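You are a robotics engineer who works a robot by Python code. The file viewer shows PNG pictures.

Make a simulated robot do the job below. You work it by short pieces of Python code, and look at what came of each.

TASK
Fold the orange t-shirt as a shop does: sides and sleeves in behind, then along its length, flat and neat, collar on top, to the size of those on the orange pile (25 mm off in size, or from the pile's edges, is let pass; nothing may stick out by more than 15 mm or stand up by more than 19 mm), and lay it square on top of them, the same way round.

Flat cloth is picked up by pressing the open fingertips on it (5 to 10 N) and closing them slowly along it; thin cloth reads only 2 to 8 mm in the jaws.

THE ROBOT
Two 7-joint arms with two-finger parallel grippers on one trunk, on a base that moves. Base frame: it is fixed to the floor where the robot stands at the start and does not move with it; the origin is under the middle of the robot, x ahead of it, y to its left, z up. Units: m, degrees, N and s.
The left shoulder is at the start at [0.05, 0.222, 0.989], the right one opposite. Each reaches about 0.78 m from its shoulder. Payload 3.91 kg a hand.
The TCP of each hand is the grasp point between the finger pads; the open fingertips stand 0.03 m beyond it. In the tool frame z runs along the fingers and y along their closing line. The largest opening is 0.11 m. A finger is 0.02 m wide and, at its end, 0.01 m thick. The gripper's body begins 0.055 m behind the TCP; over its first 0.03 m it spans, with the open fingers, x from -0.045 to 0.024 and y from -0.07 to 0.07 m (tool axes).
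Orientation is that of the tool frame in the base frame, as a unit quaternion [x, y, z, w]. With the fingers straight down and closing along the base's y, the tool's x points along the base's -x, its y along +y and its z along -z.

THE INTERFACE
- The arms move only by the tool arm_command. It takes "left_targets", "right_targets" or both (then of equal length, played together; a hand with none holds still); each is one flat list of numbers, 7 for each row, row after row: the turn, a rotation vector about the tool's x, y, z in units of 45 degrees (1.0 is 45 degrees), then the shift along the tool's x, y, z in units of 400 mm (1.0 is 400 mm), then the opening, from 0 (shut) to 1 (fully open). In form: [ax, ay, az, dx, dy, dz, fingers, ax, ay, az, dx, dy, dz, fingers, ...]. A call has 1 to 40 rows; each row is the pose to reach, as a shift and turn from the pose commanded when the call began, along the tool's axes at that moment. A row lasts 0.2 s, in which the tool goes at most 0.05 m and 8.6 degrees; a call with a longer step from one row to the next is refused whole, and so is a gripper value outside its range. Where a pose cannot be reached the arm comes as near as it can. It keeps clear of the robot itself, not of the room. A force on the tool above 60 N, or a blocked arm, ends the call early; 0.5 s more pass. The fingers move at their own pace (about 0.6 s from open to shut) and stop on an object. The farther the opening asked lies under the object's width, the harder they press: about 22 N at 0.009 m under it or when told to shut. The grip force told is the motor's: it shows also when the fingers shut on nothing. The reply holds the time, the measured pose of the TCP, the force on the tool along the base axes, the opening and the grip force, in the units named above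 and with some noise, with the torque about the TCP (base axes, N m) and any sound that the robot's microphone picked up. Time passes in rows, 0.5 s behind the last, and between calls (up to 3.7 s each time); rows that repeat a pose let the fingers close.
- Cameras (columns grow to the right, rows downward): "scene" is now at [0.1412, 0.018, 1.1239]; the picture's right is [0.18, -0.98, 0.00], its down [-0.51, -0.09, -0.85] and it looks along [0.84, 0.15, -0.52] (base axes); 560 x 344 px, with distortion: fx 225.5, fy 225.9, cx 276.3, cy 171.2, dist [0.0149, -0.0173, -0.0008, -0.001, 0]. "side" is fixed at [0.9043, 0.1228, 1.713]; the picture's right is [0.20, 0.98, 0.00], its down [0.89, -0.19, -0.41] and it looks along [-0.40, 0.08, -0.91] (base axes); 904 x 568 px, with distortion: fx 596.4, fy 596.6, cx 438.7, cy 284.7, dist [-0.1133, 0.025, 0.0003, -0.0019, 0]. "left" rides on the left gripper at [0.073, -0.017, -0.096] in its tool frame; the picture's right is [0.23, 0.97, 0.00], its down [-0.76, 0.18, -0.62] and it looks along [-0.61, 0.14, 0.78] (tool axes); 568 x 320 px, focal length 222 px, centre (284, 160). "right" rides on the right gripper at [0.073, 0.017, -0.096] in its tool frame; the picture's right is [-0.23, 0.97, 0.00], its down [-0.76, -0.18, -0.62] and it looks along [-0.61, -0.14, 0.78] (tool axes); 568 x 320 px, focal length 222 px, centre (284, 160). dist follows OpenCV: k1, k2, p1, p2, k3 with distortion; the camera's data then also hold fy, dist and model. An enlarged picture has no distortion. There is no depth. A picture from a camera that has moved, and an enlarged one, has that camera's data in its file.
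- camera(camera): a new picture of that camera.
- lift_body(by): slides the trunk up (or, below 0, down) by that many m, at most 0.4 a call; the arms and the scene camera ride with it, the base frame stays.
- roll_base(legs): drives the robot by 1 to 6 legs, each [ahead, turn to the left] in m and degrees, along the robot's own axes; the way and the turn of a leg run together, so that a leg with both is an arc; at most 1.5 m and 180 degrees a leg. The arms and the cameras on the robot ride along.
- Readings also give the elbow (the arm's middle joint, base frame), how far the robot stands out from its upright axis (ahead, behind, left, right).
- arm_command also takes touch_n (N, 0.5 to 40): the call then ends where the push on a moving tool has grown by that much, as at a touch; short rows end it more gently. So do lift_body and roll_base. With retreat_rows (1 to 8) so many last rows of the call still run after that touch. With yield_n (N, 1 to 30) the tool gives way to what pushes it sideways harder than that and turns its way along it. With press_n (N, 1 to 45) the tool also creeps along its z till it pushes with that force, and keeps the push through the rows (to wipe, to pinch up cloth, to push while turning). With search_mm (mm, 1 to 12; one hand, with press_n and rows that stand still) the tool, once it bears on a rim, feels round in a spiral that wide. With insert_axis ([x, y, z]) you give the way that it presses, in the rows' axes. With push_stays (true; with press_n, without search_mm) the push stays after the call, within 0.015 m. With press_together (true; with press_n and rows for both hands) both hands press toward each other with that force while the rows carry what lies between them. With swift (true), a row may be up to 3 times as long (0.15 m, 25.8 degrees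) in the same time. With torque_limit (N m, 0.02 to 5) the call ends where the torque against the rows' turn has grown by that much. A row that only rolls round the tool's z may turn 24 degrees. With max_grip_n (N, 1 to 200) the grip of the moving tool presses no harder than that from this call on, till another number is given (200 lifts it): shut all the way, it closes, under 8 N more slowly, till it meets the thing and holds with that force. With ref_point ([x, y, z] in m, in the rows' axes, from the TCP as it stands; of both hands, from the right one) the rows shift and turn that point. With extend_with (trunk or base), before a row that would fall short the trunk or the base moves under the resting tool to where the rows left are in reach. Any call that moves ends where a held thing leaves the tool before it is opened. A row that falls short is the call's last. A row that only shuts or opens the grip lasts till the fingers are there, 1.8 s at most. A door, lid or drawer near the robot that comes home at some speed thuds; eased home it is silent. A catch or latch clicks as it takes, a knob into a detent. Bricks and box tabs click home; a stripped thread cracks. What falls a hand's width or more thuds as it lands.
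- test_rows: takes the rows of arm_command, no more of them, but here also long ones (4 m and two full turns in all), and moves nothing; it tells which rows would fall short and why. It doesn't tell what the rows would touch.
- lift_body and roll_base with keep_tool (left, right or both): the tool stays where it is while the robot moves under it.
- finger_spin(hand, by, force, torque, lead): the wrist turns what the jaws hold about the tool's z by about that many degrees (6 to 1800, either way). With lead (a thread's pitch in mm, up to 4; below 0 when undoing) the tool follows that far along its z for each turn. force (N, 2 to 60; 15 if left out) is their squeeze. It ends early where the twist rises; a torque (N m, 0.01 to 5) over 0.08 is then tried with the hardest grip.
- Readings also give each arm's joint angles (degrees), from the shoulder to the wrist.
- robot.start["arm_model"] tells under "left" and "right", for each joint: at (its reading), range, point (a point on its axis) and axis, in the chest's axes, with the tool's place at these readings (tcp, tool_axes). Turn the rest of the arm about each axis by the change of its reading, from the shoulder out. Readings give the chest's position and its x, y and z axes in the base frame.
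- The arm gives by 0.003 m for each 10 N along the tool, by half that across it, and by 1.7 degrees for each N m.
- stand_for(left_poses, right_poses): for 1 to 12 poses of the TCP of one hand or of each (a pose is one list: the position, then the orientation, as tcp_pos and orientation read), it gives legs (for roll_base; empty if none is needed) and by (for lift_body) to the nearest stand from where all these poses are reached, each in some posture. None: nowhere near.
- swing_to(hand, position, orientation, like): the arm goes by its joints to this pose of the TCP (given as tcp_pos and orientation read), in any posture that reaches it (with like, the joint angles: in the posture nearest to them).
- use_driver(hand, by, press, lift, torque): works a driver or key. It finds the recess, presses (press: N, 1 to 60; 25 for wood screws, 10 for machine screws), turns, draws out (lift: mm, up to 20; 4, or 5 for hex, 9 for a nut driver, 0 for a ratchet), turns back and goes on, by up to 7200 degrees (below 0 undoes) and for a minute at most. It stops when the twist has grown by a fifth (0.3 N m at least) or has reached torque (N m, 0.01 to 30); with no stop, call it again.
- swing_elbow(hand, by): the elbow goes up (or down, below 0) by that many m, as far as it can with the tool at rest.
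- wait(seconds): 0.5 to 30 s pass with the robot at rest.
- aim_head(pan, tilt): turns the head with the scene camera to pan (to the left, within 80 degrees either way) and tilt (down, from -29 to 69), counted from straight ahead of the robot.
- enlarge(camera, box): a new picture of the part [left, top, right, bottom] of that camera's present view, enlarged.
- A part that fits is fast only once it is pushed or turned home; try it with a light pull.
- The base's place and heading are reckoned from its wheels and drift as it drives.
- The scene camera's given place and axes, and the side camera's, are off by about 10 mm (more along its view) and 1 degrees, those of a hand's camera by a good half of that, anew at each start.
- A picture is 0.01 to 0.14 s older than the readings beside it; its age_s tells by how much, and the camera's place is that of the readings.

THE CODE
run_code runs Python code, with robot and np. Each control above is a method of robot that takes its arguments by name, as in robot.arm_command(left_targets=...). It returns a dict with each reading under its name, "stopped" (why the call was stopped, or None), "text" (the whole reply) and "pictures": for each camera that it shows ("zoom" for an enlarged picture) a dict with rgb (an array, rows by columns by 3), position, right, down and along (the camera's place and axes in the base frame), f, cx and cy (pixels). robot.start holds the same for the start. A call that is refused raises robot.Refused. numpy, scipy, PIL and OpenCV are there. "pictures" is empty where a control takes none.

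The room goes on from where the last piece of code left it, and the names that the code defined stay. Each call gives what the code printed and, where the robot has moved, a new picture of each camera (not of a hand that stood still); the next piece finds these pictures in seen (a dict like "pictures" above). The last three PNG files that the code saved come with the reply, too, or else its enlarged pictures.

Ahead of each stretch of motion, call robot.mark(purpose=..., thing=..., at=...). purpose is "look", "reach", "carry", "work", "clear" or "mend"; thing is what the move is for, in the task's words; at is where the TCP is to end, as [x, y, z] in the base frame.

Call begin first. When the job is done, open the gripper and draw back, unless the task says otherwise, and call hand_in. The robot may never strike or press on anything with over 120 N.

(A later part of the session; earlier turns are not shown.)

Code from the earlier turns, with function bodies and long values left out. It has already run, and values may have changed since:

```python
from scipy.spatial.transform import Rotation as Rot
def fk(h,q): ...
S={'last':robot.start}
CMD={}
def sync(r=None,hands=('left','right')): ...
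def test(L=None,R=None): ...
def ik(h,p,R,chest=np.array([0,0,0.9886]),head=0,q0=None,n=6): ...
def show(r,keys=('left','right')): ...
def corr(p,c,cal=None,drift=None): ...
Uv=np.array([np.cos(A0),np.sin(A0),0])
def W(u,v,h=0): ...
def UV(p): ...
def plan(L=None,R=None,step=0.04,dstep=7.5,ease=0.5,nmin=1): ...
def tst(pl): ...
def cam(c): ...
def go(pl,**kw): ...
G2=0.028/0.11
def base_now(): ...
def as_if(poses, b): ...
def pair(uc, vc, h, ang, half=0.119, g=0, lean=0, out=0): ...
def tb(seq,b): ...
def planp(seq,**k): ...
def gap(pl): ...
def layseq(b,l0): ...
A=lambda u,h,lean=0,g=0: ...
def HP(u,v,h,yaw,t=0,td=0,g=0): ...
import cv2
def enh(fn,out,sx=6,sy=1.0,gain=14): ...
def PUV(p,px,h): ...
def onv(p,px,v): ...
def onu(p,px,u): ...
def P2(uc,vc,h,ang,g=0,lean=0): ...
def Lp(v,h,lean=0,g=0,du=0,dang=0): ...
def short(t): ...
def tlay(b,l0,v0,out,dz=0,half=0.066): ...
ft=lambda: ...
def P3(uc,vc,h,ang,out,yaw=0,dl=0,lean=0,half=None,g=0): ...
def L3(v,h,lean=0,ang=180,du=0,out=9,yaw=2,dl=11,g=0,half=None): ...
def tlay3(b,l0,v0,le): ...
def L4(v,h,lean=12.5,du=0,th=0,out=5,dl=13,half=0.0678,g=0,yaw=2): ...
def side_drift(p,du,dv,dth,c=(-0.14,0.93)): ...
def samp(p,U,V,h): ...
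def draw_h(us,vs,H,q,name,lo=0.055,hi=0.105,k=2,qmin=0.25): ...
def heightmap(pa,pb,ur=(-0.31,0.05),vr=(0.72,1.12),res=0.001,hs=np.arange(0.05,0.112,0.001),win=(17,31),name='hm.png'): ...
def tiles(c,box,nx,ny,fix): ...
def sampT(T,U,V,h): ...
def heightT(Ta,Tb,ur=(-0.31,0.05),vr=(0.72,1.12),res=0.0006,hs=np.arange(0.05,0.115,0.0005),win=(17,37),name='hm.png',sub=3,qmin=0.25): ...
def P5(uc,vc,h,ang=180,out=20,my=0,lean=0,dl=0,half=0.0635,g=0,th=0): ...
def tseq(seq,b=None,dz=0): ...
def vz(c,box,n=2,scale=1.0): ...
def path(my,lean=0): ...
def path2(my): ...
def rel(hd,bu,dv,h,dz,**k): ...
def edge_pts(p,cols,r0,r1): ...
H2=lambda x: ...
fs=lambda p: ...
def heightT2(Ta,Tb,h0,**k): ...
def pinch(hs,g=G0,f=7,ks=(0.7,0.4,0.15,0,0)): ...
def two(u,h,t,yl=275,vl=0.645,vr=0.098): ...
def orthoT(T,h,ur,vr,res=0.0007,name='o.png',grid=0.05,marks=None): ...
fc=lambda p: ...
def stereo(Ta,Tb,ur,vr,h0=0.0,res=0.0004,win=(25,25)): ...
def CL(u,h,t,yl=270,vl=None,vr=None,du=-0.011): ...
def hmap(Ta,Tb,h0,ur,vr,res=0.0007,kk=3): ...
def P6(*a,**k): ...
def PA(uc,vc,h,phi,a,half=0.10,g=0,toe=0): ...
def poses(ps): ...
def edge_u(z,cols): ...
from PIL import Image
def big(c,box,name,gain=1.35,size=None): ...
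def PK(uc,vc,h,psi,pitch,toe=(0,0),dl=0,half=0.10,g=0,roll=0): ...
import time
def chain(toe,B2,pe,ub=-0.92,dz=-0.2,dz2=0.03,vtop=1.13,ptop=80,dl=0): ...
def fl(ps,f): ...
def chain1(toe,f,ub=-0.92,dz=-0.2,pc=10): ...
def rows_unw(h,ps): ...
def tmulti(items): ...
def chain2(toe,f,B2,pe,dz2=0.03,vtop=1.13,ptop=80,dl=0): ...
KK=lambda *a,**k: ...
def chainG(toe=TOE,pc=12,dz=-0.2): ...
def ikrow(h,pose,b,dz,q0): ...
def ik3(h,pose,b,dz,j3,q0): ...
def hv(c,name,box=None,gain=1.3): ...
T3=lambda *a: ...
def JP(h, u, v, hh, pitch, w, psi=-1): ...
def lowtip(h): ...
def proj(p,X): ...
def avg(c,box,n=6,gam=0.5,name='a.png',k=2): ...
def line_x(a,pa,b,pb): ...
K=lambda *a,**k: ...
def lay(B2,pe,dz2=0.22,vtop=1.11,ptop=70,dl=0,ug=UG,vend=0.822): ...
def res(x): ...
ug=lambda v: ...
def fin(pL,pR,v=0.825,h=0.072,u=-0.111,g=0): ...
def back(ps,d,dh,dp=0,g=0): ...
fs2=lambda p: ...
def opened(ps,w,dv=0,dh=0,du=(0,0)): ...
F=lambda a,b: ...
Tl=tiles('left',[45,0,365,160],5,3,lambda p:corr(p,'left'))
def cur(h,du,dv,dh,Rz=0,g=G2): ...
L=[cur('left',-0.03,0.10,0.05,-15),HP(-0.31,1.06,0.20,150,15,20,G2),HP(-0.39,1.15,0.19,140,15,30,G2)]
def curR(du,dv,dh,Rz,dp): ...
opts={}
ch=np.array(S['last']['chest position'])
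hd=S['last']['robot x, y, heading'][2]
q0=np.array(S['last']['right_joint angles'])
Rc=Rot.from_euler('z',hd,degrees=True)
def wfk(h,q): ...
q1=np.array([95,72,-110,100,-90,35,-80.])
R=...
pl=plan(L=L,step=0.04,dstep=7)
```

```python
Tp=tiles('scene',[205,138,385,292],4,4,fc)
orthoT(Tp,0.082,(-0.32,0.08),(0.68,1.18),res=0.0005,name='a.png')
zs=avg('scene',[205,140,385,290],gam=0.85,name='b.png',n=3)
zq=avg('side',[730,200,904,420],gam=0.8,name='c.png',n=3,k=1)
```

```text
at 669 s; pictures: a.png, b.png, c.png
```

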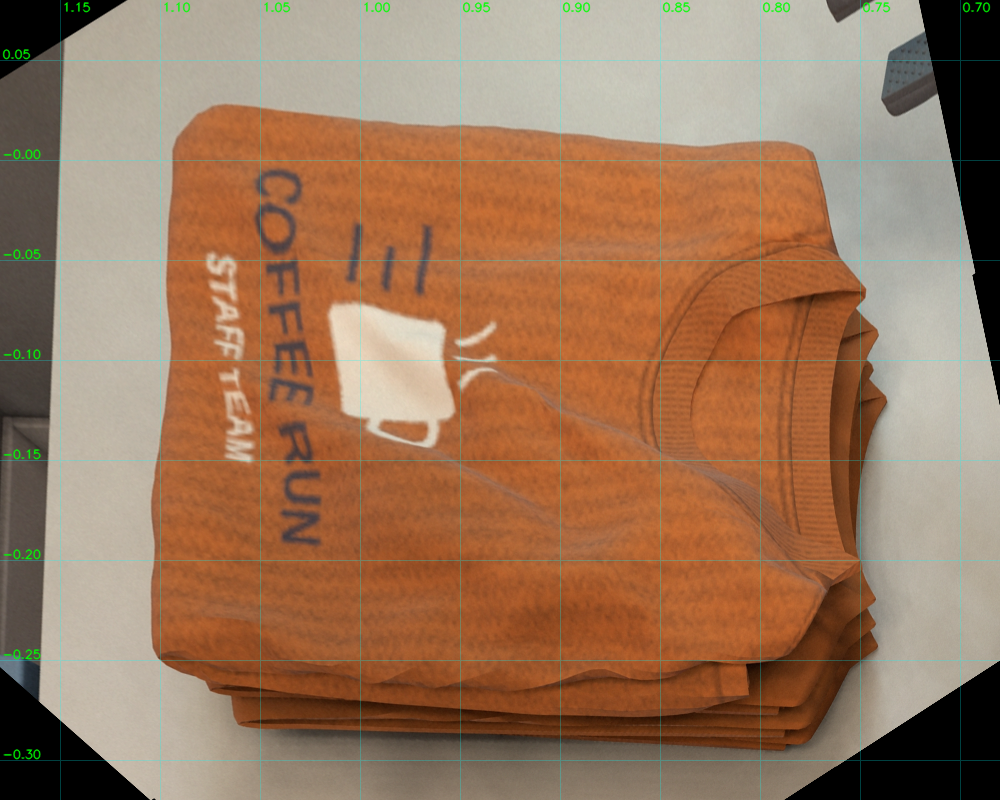

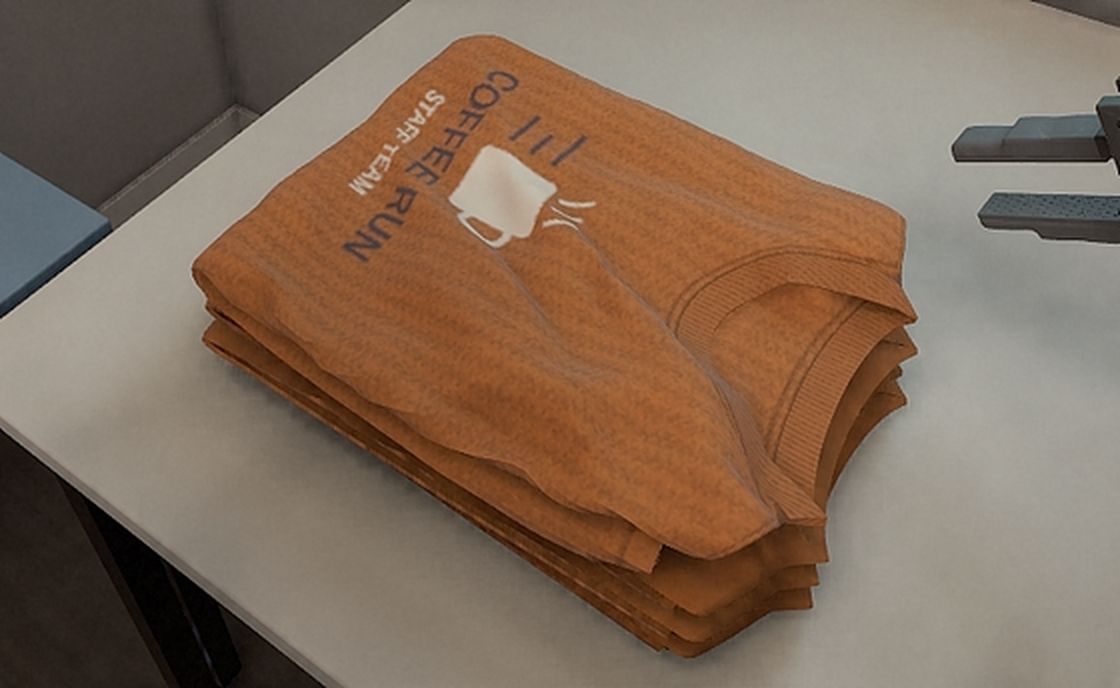

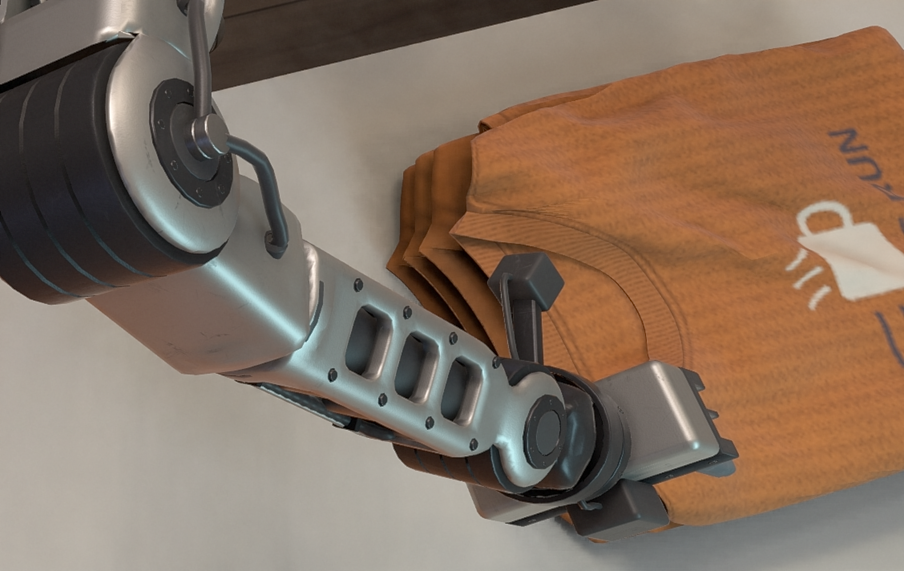

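```python
tp=HP(-0.13,0.43,0.18,-75,12,30,G2)
e_,q1=ik('right',tp[0],tp[1],chest=ch,head=hd,q0=[70,70,-90,110,-90,60,-70],n=1);print(e_,np.round(q1))
ok=True
for x in np.linspace(0,1,8):
    p,R=wfk('right',q0+(q1-q0)*x);a=UV(p+R.apply([0,0,0.03]));c=UV(p+R.apply([0.073,0.017,-0.096]));print(np.round(a,3),np.round(c,3));ok&=min(a[2],c[2])>0.13
if ok and e_<0.01:
    robot.mark(purpose='clear',thing='orange t-shirt',at=[float(x) for x in tp[0]])
    r=robot.swing_to(hand='right',position=[float(x) for x in tp[0]],orientation=[float(x) for x in tp[1].as_quat()],like=[float(x) for x in q1]);show(r);sync(r)
    Tp=tiles('scene',[205,138,385,292],4,4,fc)
    raw=[p for p in tiles('side',[730,200,904,425],3,4,lambda p:p)]
    Tq=[fs2(p) for p in raw]
    orthoT(Tq,0.082,(-0.32,0.08),(0.68,1.18),res=0.0005,name='b.png')
    zq=avg('side',[730,200,904,420],gam=0.8,name='c.png',n=3,k=1)
```

```text
0.02552907757395772 [ 63. 124. -77. 132. -87.  62. -62.]
[-0.007  0.747  0.145] [-0.105  0.67   0.222]
[0.007 0.722 0.143] [-0.099  0.666  0.227]
[0.014 0.678 0.138] [-0.092  0.646  0.234]
[0.01  0.624 0.133] [-0.087  0.616  0.242]
[-0.008  0.567  0.132] [-0.09   0.58   0.252]
[-0.039  0.513  0.139] [-0.102  0.543  0.267]
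[-0.081  0.467  0.155] [-0.124  0.512  0.287]
[-0.13  0.43  0.18] [-0.153  0.49   0.312]
at 669 s; pictures: none, as the robot has not moved
```

```python
q1=np.array([68,118,-82,118,-88,55,-63.]);ok=True
for x in np.linspace(0,1,8):
    p,R=wfk('right',q0+(q1-q0)*x);a=UV(p+R.apply([0,0,0.03]));c=UV(p+R.apply([0.073,0.017,-0.096]));print(np.round(a,3),np.round(c,3));ok&=min(a[2],c[2])>0.125
if ok:
    robot.mark(purpose='clear',thing='orange t-shirt',at=[float(x) for x in p])
    r=robot.swing_to(hand='right',position=[float(x) for x in p],orientation=[float(x) for x in R.as_quat()],like=[float(x) for x in q1]);show(r);sync(r)
    Tp=tiles('scene',[205,138,385,292],4,4,fc)
    raw=[p for p in tiles('side',[730,200,904,425],3,4,lambda p:p)]
    Tq=[fs2(p) for p in raw]
    orthoT(Tq,0.082,(-0.32,0.08),(0.68,1.18),res=0.0005,name='b.png')
    zq=avg('side',[730,200,904,420],gam=0.8,name='c.png',n=3,k=1)
```

```text
[-0.007  0.747  0.145] [-0.105  0.67   0.222]
[0.019 0.72  0.145] [-0.089  0.665  0.227]
[0.038 0.675 0.141] [-0.072  0.644  0.233]
[0.045 0.618 0.135] [-0.059  0.612  0.239]
[0.038 0.558 0.133] [-0.052  0.573  0.248]
[0.018 0.5   0.138] [-0.054  0.531  0.262]
[-0.012  0.45   0.152] [-0.064  0.493  0.283]
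[-0.049  0.411  0.177] [-0.082  0.462  0.31 ]
t 671.6 stopped: None | base [0.2878, 0.618, 35.9] chest [0.2876, 0.6216, 1.1853]
  left [0.4573, 1.0969, 0.9955] F [1.9, -1.0, 1.1] w 0.0294 g 0.1 q [100.0, 70.1, -102.7, 120.6, -99.7, 75.0, -22.3]
  right [0.8197, 0.3679, 0.9832] F [0.9, 0.2, -1.1] w 0.0317 g 0.0 q [64.0, 118.6, -79.6, 117.8, -86.3, 53.2, -63.4]
at 672 s; pictures: scene, right, side, b.png, c.png
```

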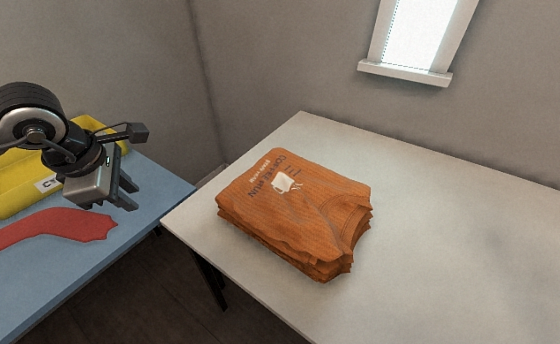

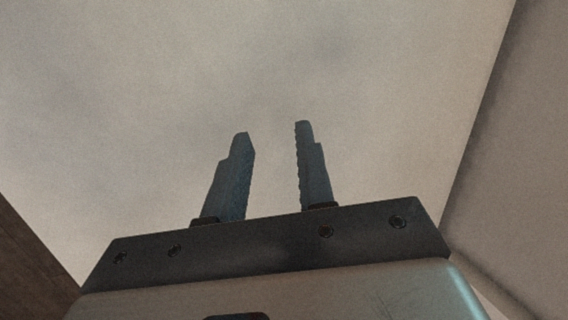

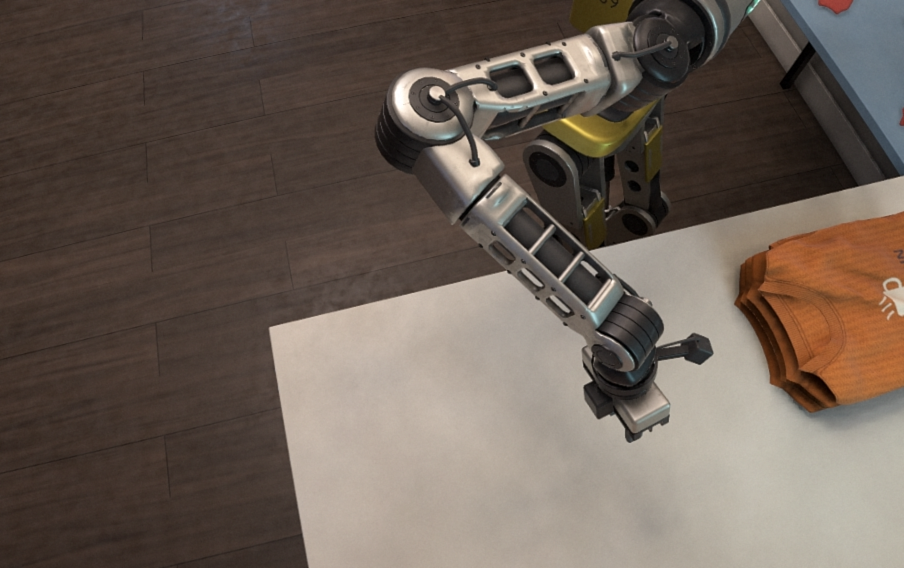

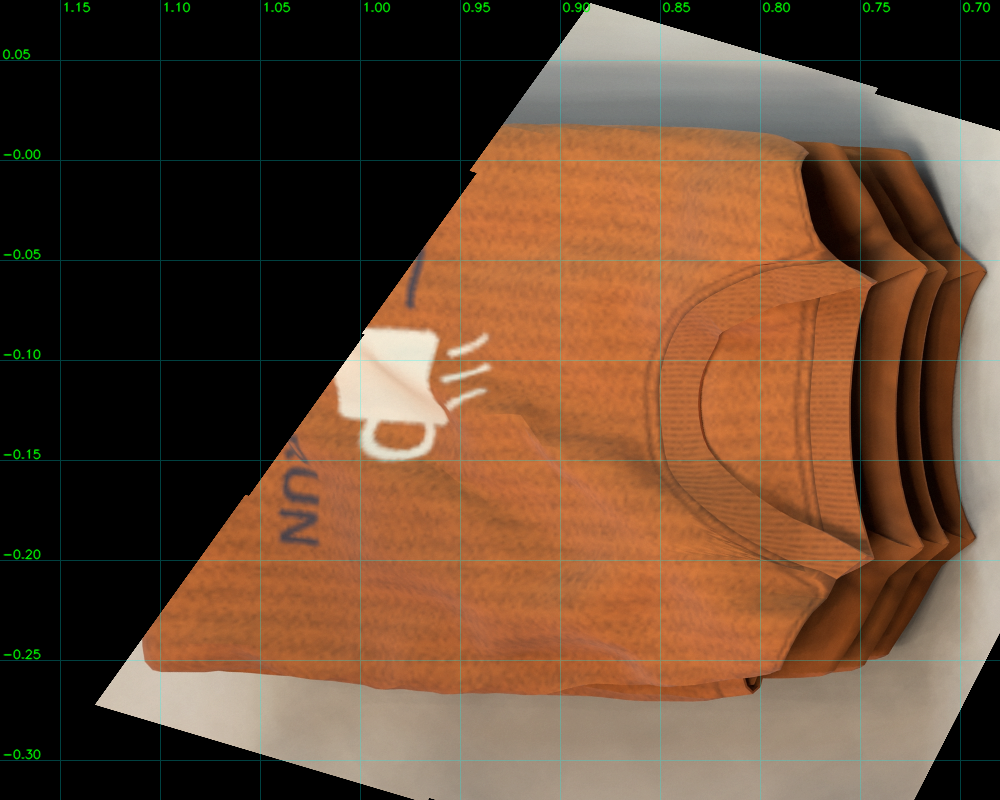

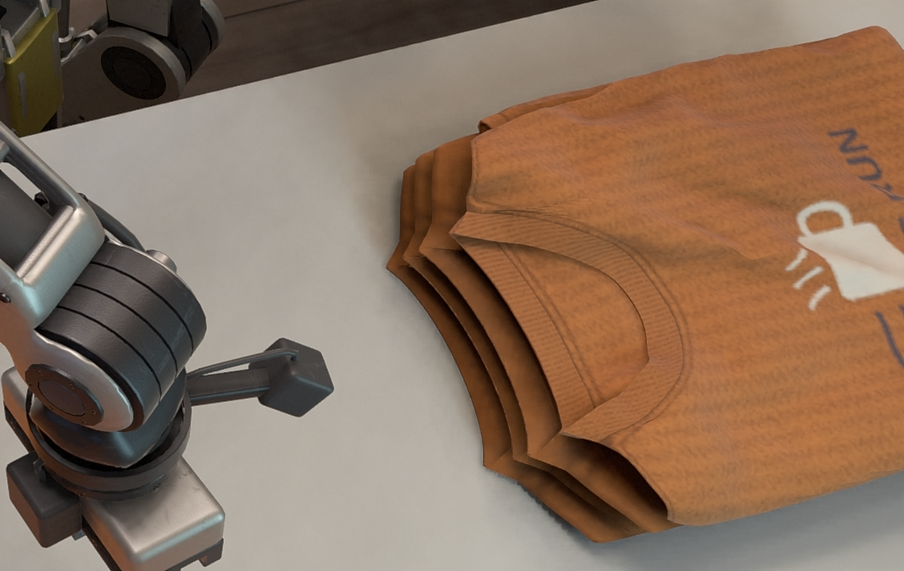

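```python
def tilesA(c,box,nx,ny,n=3):
    Ts_=[tiles(c,box,nx,ny,lambda p:p) for _ in range(n)];out=[]
    for g in zip(*Ts_):
        p=dict(g[0]);p['rgb']=np.clip(np.mean([x['rgb'].astype(np.float32) for x in g],0)+0.5,0,255).astype(np.uint8);out.append(p)
    return out
rawC=tilesA('scene',[210,142,378,284],4,4);rawS=tilesA('side',[745,205,904,412],3,4)
Tp=[fc(p) for p in rawC]
res_=0.0006
us=np.arange(0.035,-0.285,-res_);vs=np.arange(1.125,0.73,-res_);U,V=np.meshgrid(us,vs,indexing='ij')
def hp(a):
    a=cv2.GaussianBlur(a,(0,0),1.3);return np.clip(a-cv2.GaussianBlur(a,(0,0),sigmaX=6,sigmaY=0.01),-.04,.04)
def vol(T,hs): 
    o=[sampT(T,U,V,h) for h in hs];return np.array([hp(a) for a,_ in o]),np.array([m for _,m in o])
t0=time.time();hs=np.arange(0.06,0.112,0.001)
A,Am=vol(Tp,hs);Tq=[fs2(p) for p in rawS];B,Bm=vol(Tq,hs);print(time.time()-t0)
def ncc(A,B,M,w=25):
    bl=lambda a:cv2.blur(a,(w,w))
    return np.array([np.where(m,bl(a*b)/np.sqrt(np.maximum(bl(a*a)*bl(b*b),1e-14)),0) for a,b,m in zip(A,B,M)])
reg=[(slice(60,200),slice(330,440)),(slice(350,470),slice(150,280)),(slice(380,480),slice(400,520)),(slice(200,330),slice(560,610))]
for s in range(-12,13,2):
    C=ncc(A,np.roll(B,s,2),Am&np.roll(Bm,s,2)).max(0);print(s,[round(float(C[r_].mean()),3) for r_ in reg])
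```

```text
12.787925481796265
-12 [0.329, 0.328, 0.339, 0.824]
-10 [0.36, 0.368, 0.329, 0.83]
-8 [0.375, 0.349, 0.323, 0.833]
-6 [0.351, 0.317, 0.331, 0.834]
-4 [0.325, 0.319, 0.429, 0.859]
-2 [0.359, 0.424, 0.604, 0.882]
0 [0.588, 0.66, 0.533, 0.892]
2 [0.731, 0.55, 0.345, 0.864]
4 [0.453, 0.333, 0.325, 0.854]
6 [0.323, 0.308, 0.337, 0.847]
8 [0.296, 0.342, 0.335, 0.829]
10 [0.329, 0.361, 0.34, 0.676]
12 [0.362, 0.349, 0.354, 0.537]
at 672 s; pictures: 1849_zoom.png, 1850_zoom.png, 1851_zoom.png
```

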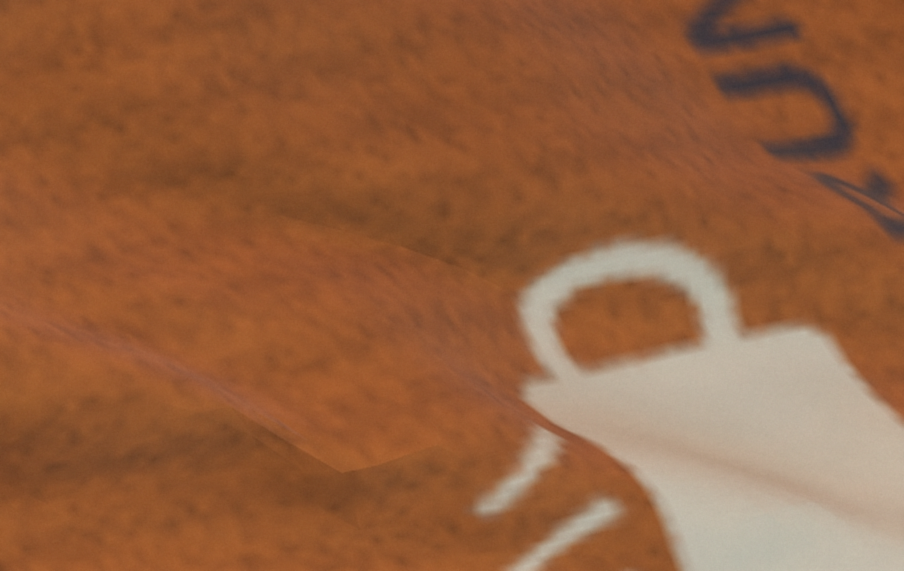

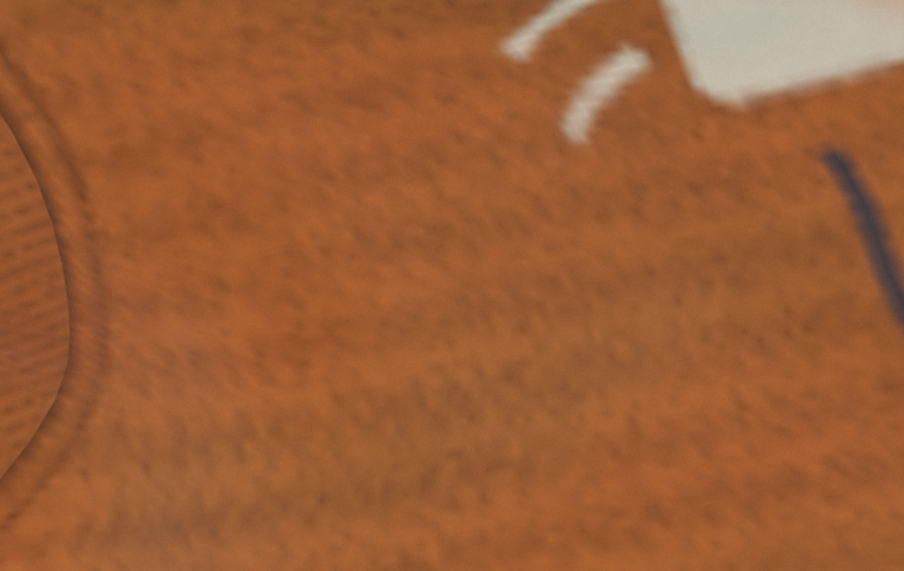

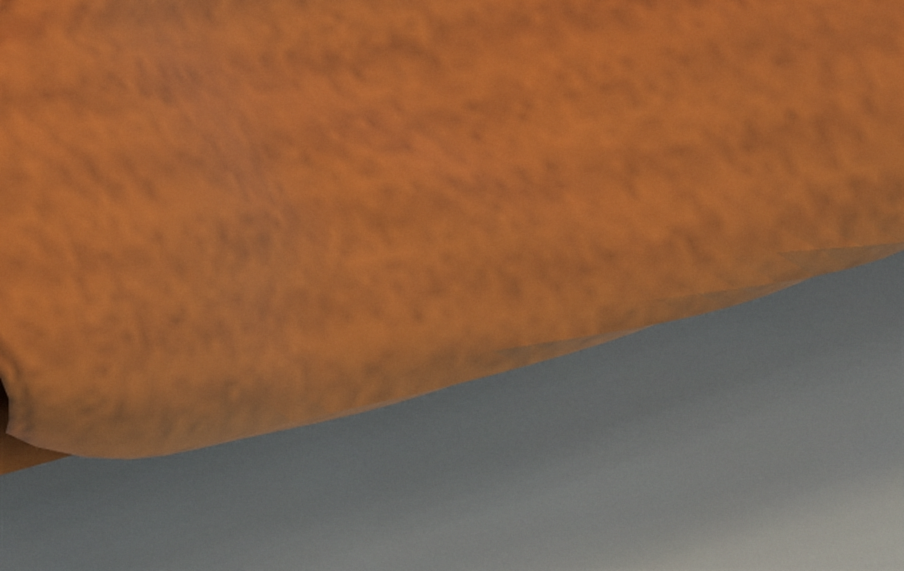

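```python
from scipy.ndimage import uniform_filter,median_filter,gaussian_filter
I,J=np.meshgrid(np.arange(U.shape[0]),np.arange(U.shape[1]),indexing='ij')
sf=0.5-0.0078*(I-410)-0.0063*(J-215)
def volS(T,hs,H0=0):
    o=[sampT(T,U,V+sf*res_,h+H0) for h in hs];return np.array([hp(a) for a,_ in o]),np.array([m for _,m in o])
def sgm(C,p1=0.06,p2=0.9):
    D=1-C;n=D.shape[0];tot=np.zeros_like(D);k=np.arange(n);P=np.minimum(np.abs(k[:,None]-k[None])*p1,p2)
    for ax in(1,2):
        X=np.moveaxis(D,ax,0)
        for rev in(1,-1):
            Y=X[::rev];Lr=np.empty_like(Y);Lr[0]=Y[0]
            for i in range(1,len(Y)):
                m=(Lr[i-1][None]+P[:,:,None]).min(1);Lr[i]=Y[i]+m-m.min(0)
            tot+=np.moveaxis(Lr[::rev],0,ax)
    return tot.argmin(0)
def height_map(Tp,Tq,name='hm.png'):
    A,Am=vol(Tp,hs);B,Bm=volS(Tq,hs);M=Am&Bm
    C=ncc(A,B,M,17)[:,::3,::3];k=sgm(C);H=median_filter(hs[k],5)
    H0=cv2.resize(gaussian_filter(H,2),U.shape[::-1]);d=np.arange(-0.007,0.0071,0.0005)
    o=[sampT(Tp,U,V,h+H0) for h in d];A=np.array([hp(a) for a,_ in o]);B,Bm=volS(Tq,d,H0)
    C=ncc(A,B,Bm,17)[:,::3,::3];k=sgm(C,0.04);H=H0[::3,::3]+median_filter(d[k],5);q=uniform_filter(np.take_along_axis(C,k[None],0)[0],5)
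    draw(H,q,name);return H,q
def draw(H,q,name='hm.png',kk=5,qm=0.4):
    u3,v3=us[::3],vs[::3]
    im=cv2.applyColorMap(np.clip((H-0.06)/0.05*255,0,255).astype(np.uint8),cv2.COLORMAP_TURBO)[...,::-1].copy();im[q<qm]//=4
    im=cv2.resize(im,None,fx=kk,fy=kk,interpolation=cv2.INTER_NEAREST)
    for i in range(4,len(u3),7):
        for j in range(10,len(v3),9):
            if q[i,j]>qm: cv2.putText(im,str(int(round(H[i,j]*1000))),(j*kk-9,i*kk+4),0,0.45,(0,0,0),1,cv2.LINE_AA)
        cv2.putText(im,f'{u3[i]:.3f}',(0,i*kk+4),0,0.36,(255,255,255),1,cv2.LINE_AA)
    for j in range(10,len(v3),18): cv2.putText(im,f'{v3[j]:.3f}',(j*kk-16,im.shape[0]-4),0,0.4,(255,255,255),1,cv2.LINE_AA)
    Image.fromarray(im).save(name)
H,q=height_map(Tp,Tq)
m=(q>0.5)&(us[::3][:,None]<0.01)&(us[::3][:,None]>-0.255)&(vs[::3][None]>0.775)&(vs[::3][None]<1.095)
print(m.mean(),np.round(np.percentile(H[m],[2,10,25,50,75,90,98,99.8]),4))
```

```text
0.4604187946884576 [0.0685 0.075  0.0836 0.0885 0.0946 0.1012 0.1058 0.1076]
at 672 s; pictures: hm.png
```

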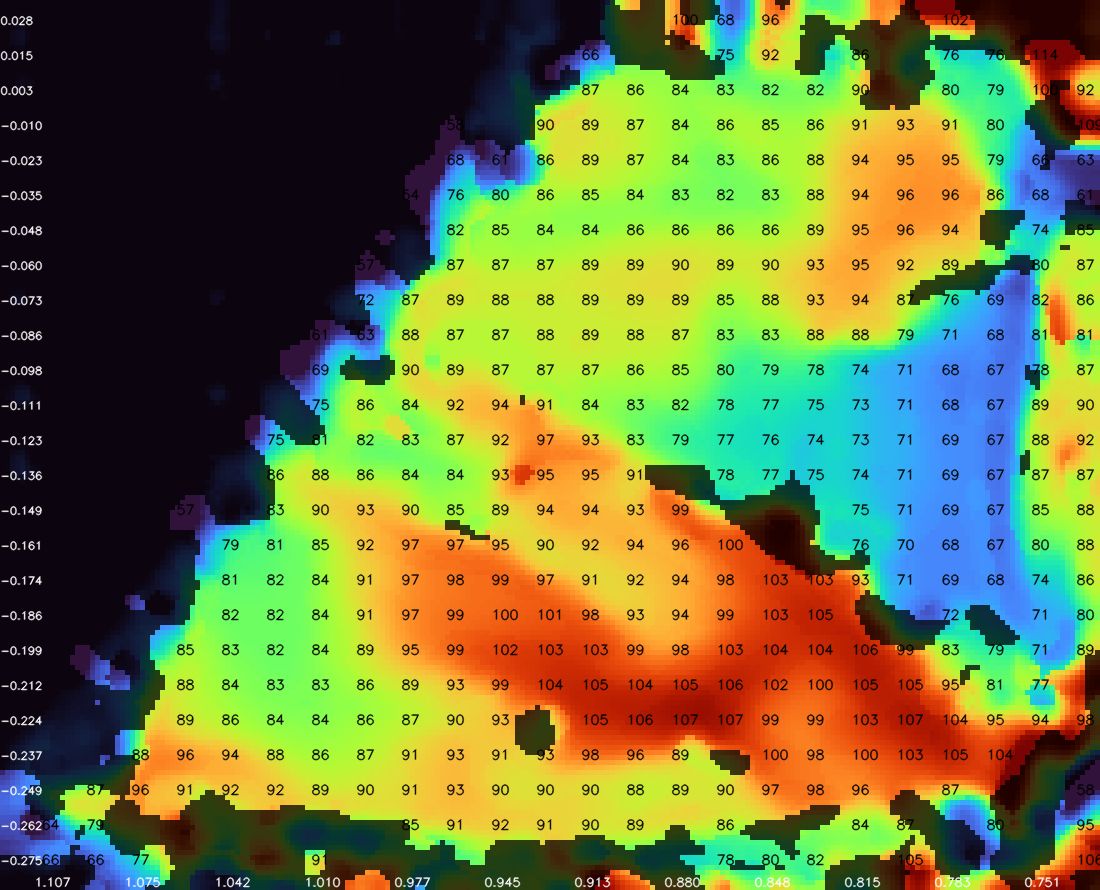

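```python
z1=avg('side',[740,225,815,305],gam=0.5,name='a.png',n=4,k=1)
z2=avg('scene',[262,222,358,284],gam=0.6,name='b.png',n=4)
z3=avg('scene',[210,185,290,255],gam=0.6,name='c.png',n=4)
```

```text
at 672 s; pictures: a.png, b.png, c.png
```

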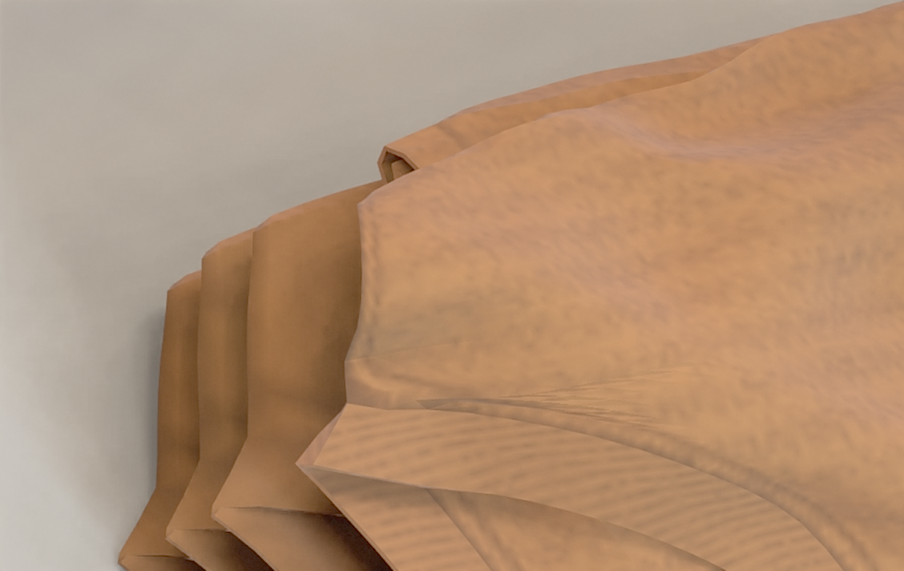

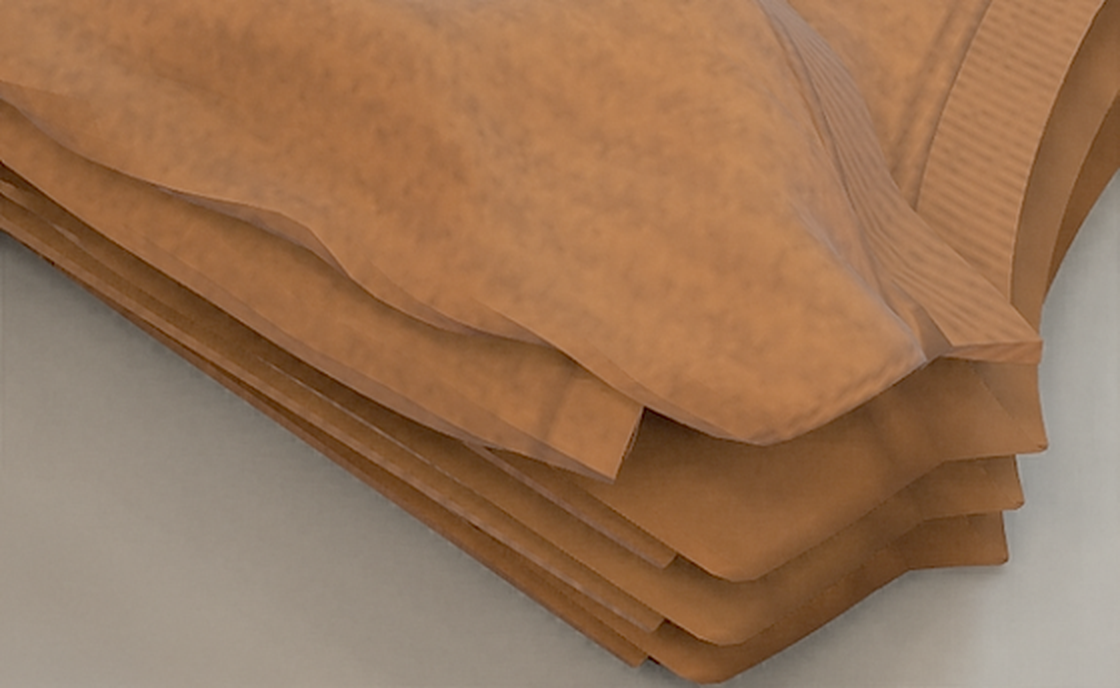

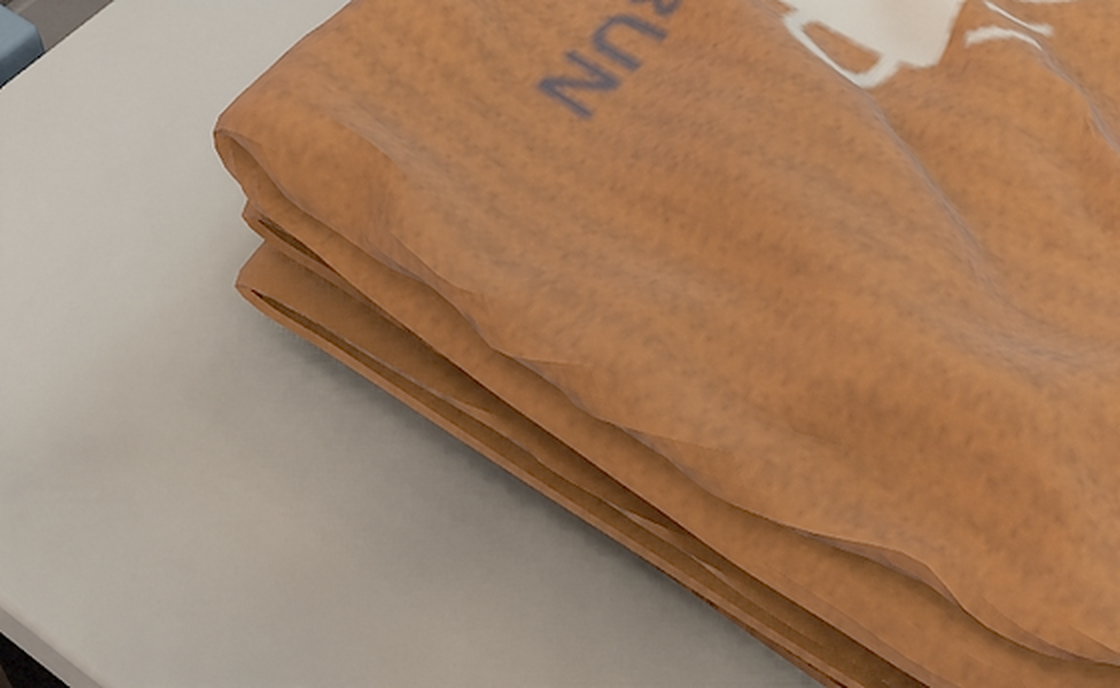

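```python
GP=0.06/0.11
Lp=[HP(-0.30,1.0,0.165,165,12,10,0.4),HP(-0.225,0.87,0.14,180,8,0,GP),HP(-0.214,0.853,0.115,180,8,0,GP)]
pl=plan(L=Lp,step=0.035,dstep=7);print(len(pl['left']))
dn=[HP(-0.216,0.853,0.070,180,8,0,GP)]
print(test(pl['left']+dn))
robot.mark(purpose='work',thing='orange t-shirt',at=[float(x) for x in dn[0][0]])
r=go(pl)
if r and not r['stopped']:
    r=go(plan(L=dn,step=0.005,ease=0.1),touch_n=6);ft()
    zs=avg('scene',[205,140,385,290],gam=0.85,name='b.png',n=1)
```

```text
12
every row is in reach
t 674.6 stopped: None | base [0.2877, 0.618, 35.9] chest [0.2875, 0.6215, 1.1838]
  left [0.6452, 0.8104, 0.9202] F [1.0, -0.6, 0.4] w 0.0584 g 0.0 q [85.2, 6.9, -98.9, 93.8, -102.2, 76.5, 54.6]
   ["left joints allow a turn about the tool's z of: [220.0, -120.0]", 'stops so far: 2']
t 677.2 stopped: stopped in row 10 (left hand): the force on the tool changed by as much as was asked; the commanded pose now lies on the row's line, as far along as the tool got | base [0.2877, 0.618, 35.9] chest [0.2873, 0.6214, 1.1852]
  left [0.6445, 0.8103, 0.8823] F [1.8, -0.8, 4.9] w 0.0584 g 0.1 q [81.9, 6.1, -102.7, 91.6, -105.7, 72.4, 54.7]
  synced left [0.0009 0.0002 0.0056]
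   ["left joints allow a turn about the tool's z of: [230.0, -150.0]", 'stops so far: 2', "stopped in row 10 (left hand): the force on the tool changed by as much as was asked; the commanded pose now lies on the row's line, as far along as the tool got"]
[array([-0.215 ,  0.8534,  0.0756]), array([-0.0485,  0.411 ,  0.178 ])]
at 677 s; pictures: scene, left, side, b.png
```

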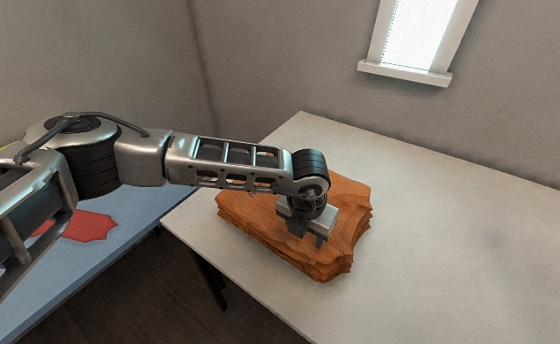

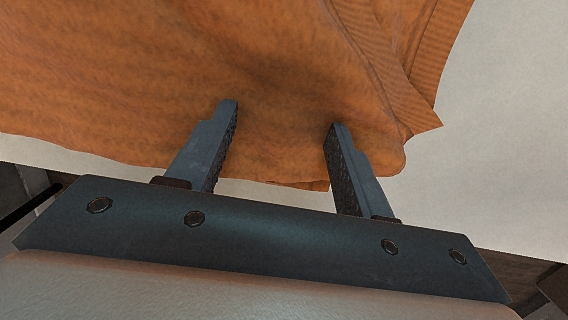

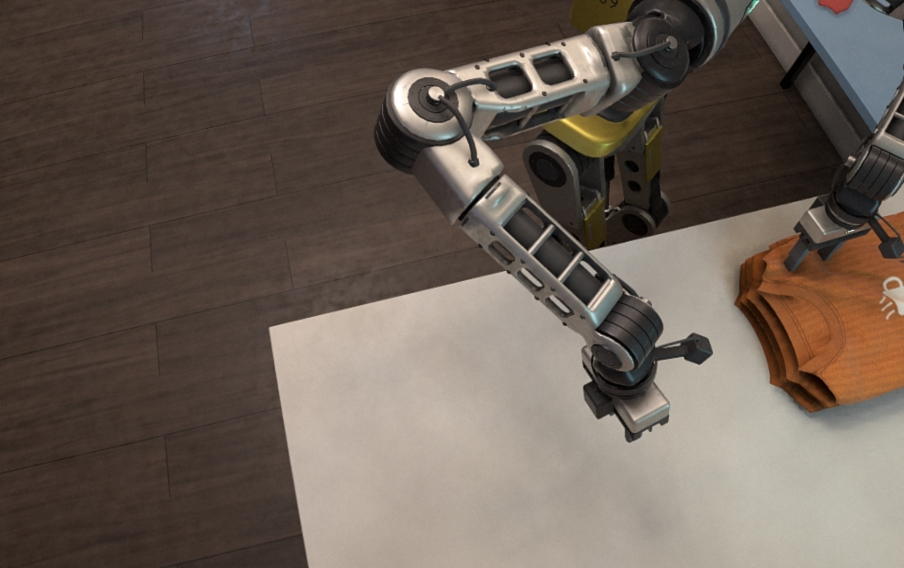

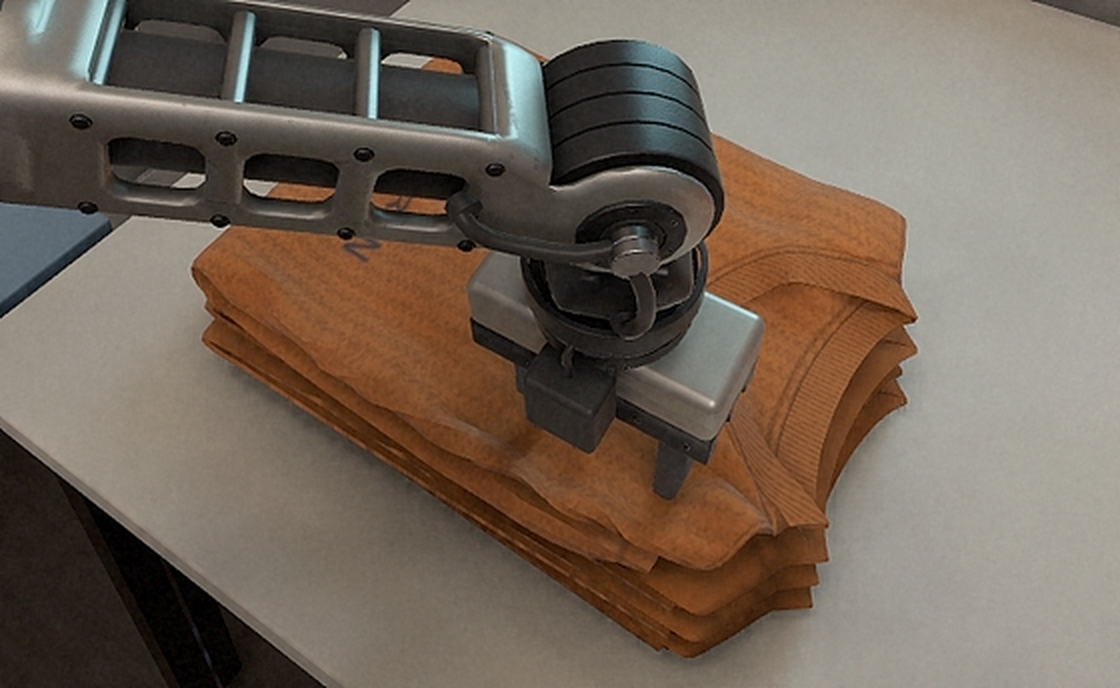

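```python
Lp=[HP(-0.216,0.8534,0.112,180,8,0,GP),HP(-0.21,0.885,0.145,180,8,0,GP),HP(-0.195,0.95,0.16,180,8,0,GP)]
r=go(plan(L=Lp,step=0.018,ease=0.5));ft()
rawS2=tilesA('side',[745,205,904,412],3,4,n=2);Tq2=[fs2(p) for p in rawS2]
rawC2=tilesA('scene',[210,142,378,284],4,4,n=2);Tp2=[fc(p) for p in rawC2]
H2_,q2=height_map(Tp2,Tq2)
zs=avg('scene',[205,140,385,290],gam=0.85,name='b.png',n=1)
orthoT(Tq2,0.082,(-0.32,0.08),(0.68,1.18),res=0.0005,name='a.png')
```

```text
t 680.0 stopped: None | base [0.2878, 0.618, 35.9] chest [0.2875, 0.6215, 1.1852]
  left [0.6607, 0.9078, 0.9652] F [1.1, 0.0, 0.7] w 0.0584 g 0.0 q [89.5, 17.1, -95.2, 88.8, -95.2, 78.6, 37.8]
   ["left joints allow a turn about the tool's z of: [210.0, -130.0]", 'stops so far: 2']
[array([-0.195,  0.95 ,  0.16 ]), array([-0.0485,  0.411 ,  0.178 ])]
at 680 s; pictures: scene, left, side, hm.png, b.png, a.png
```

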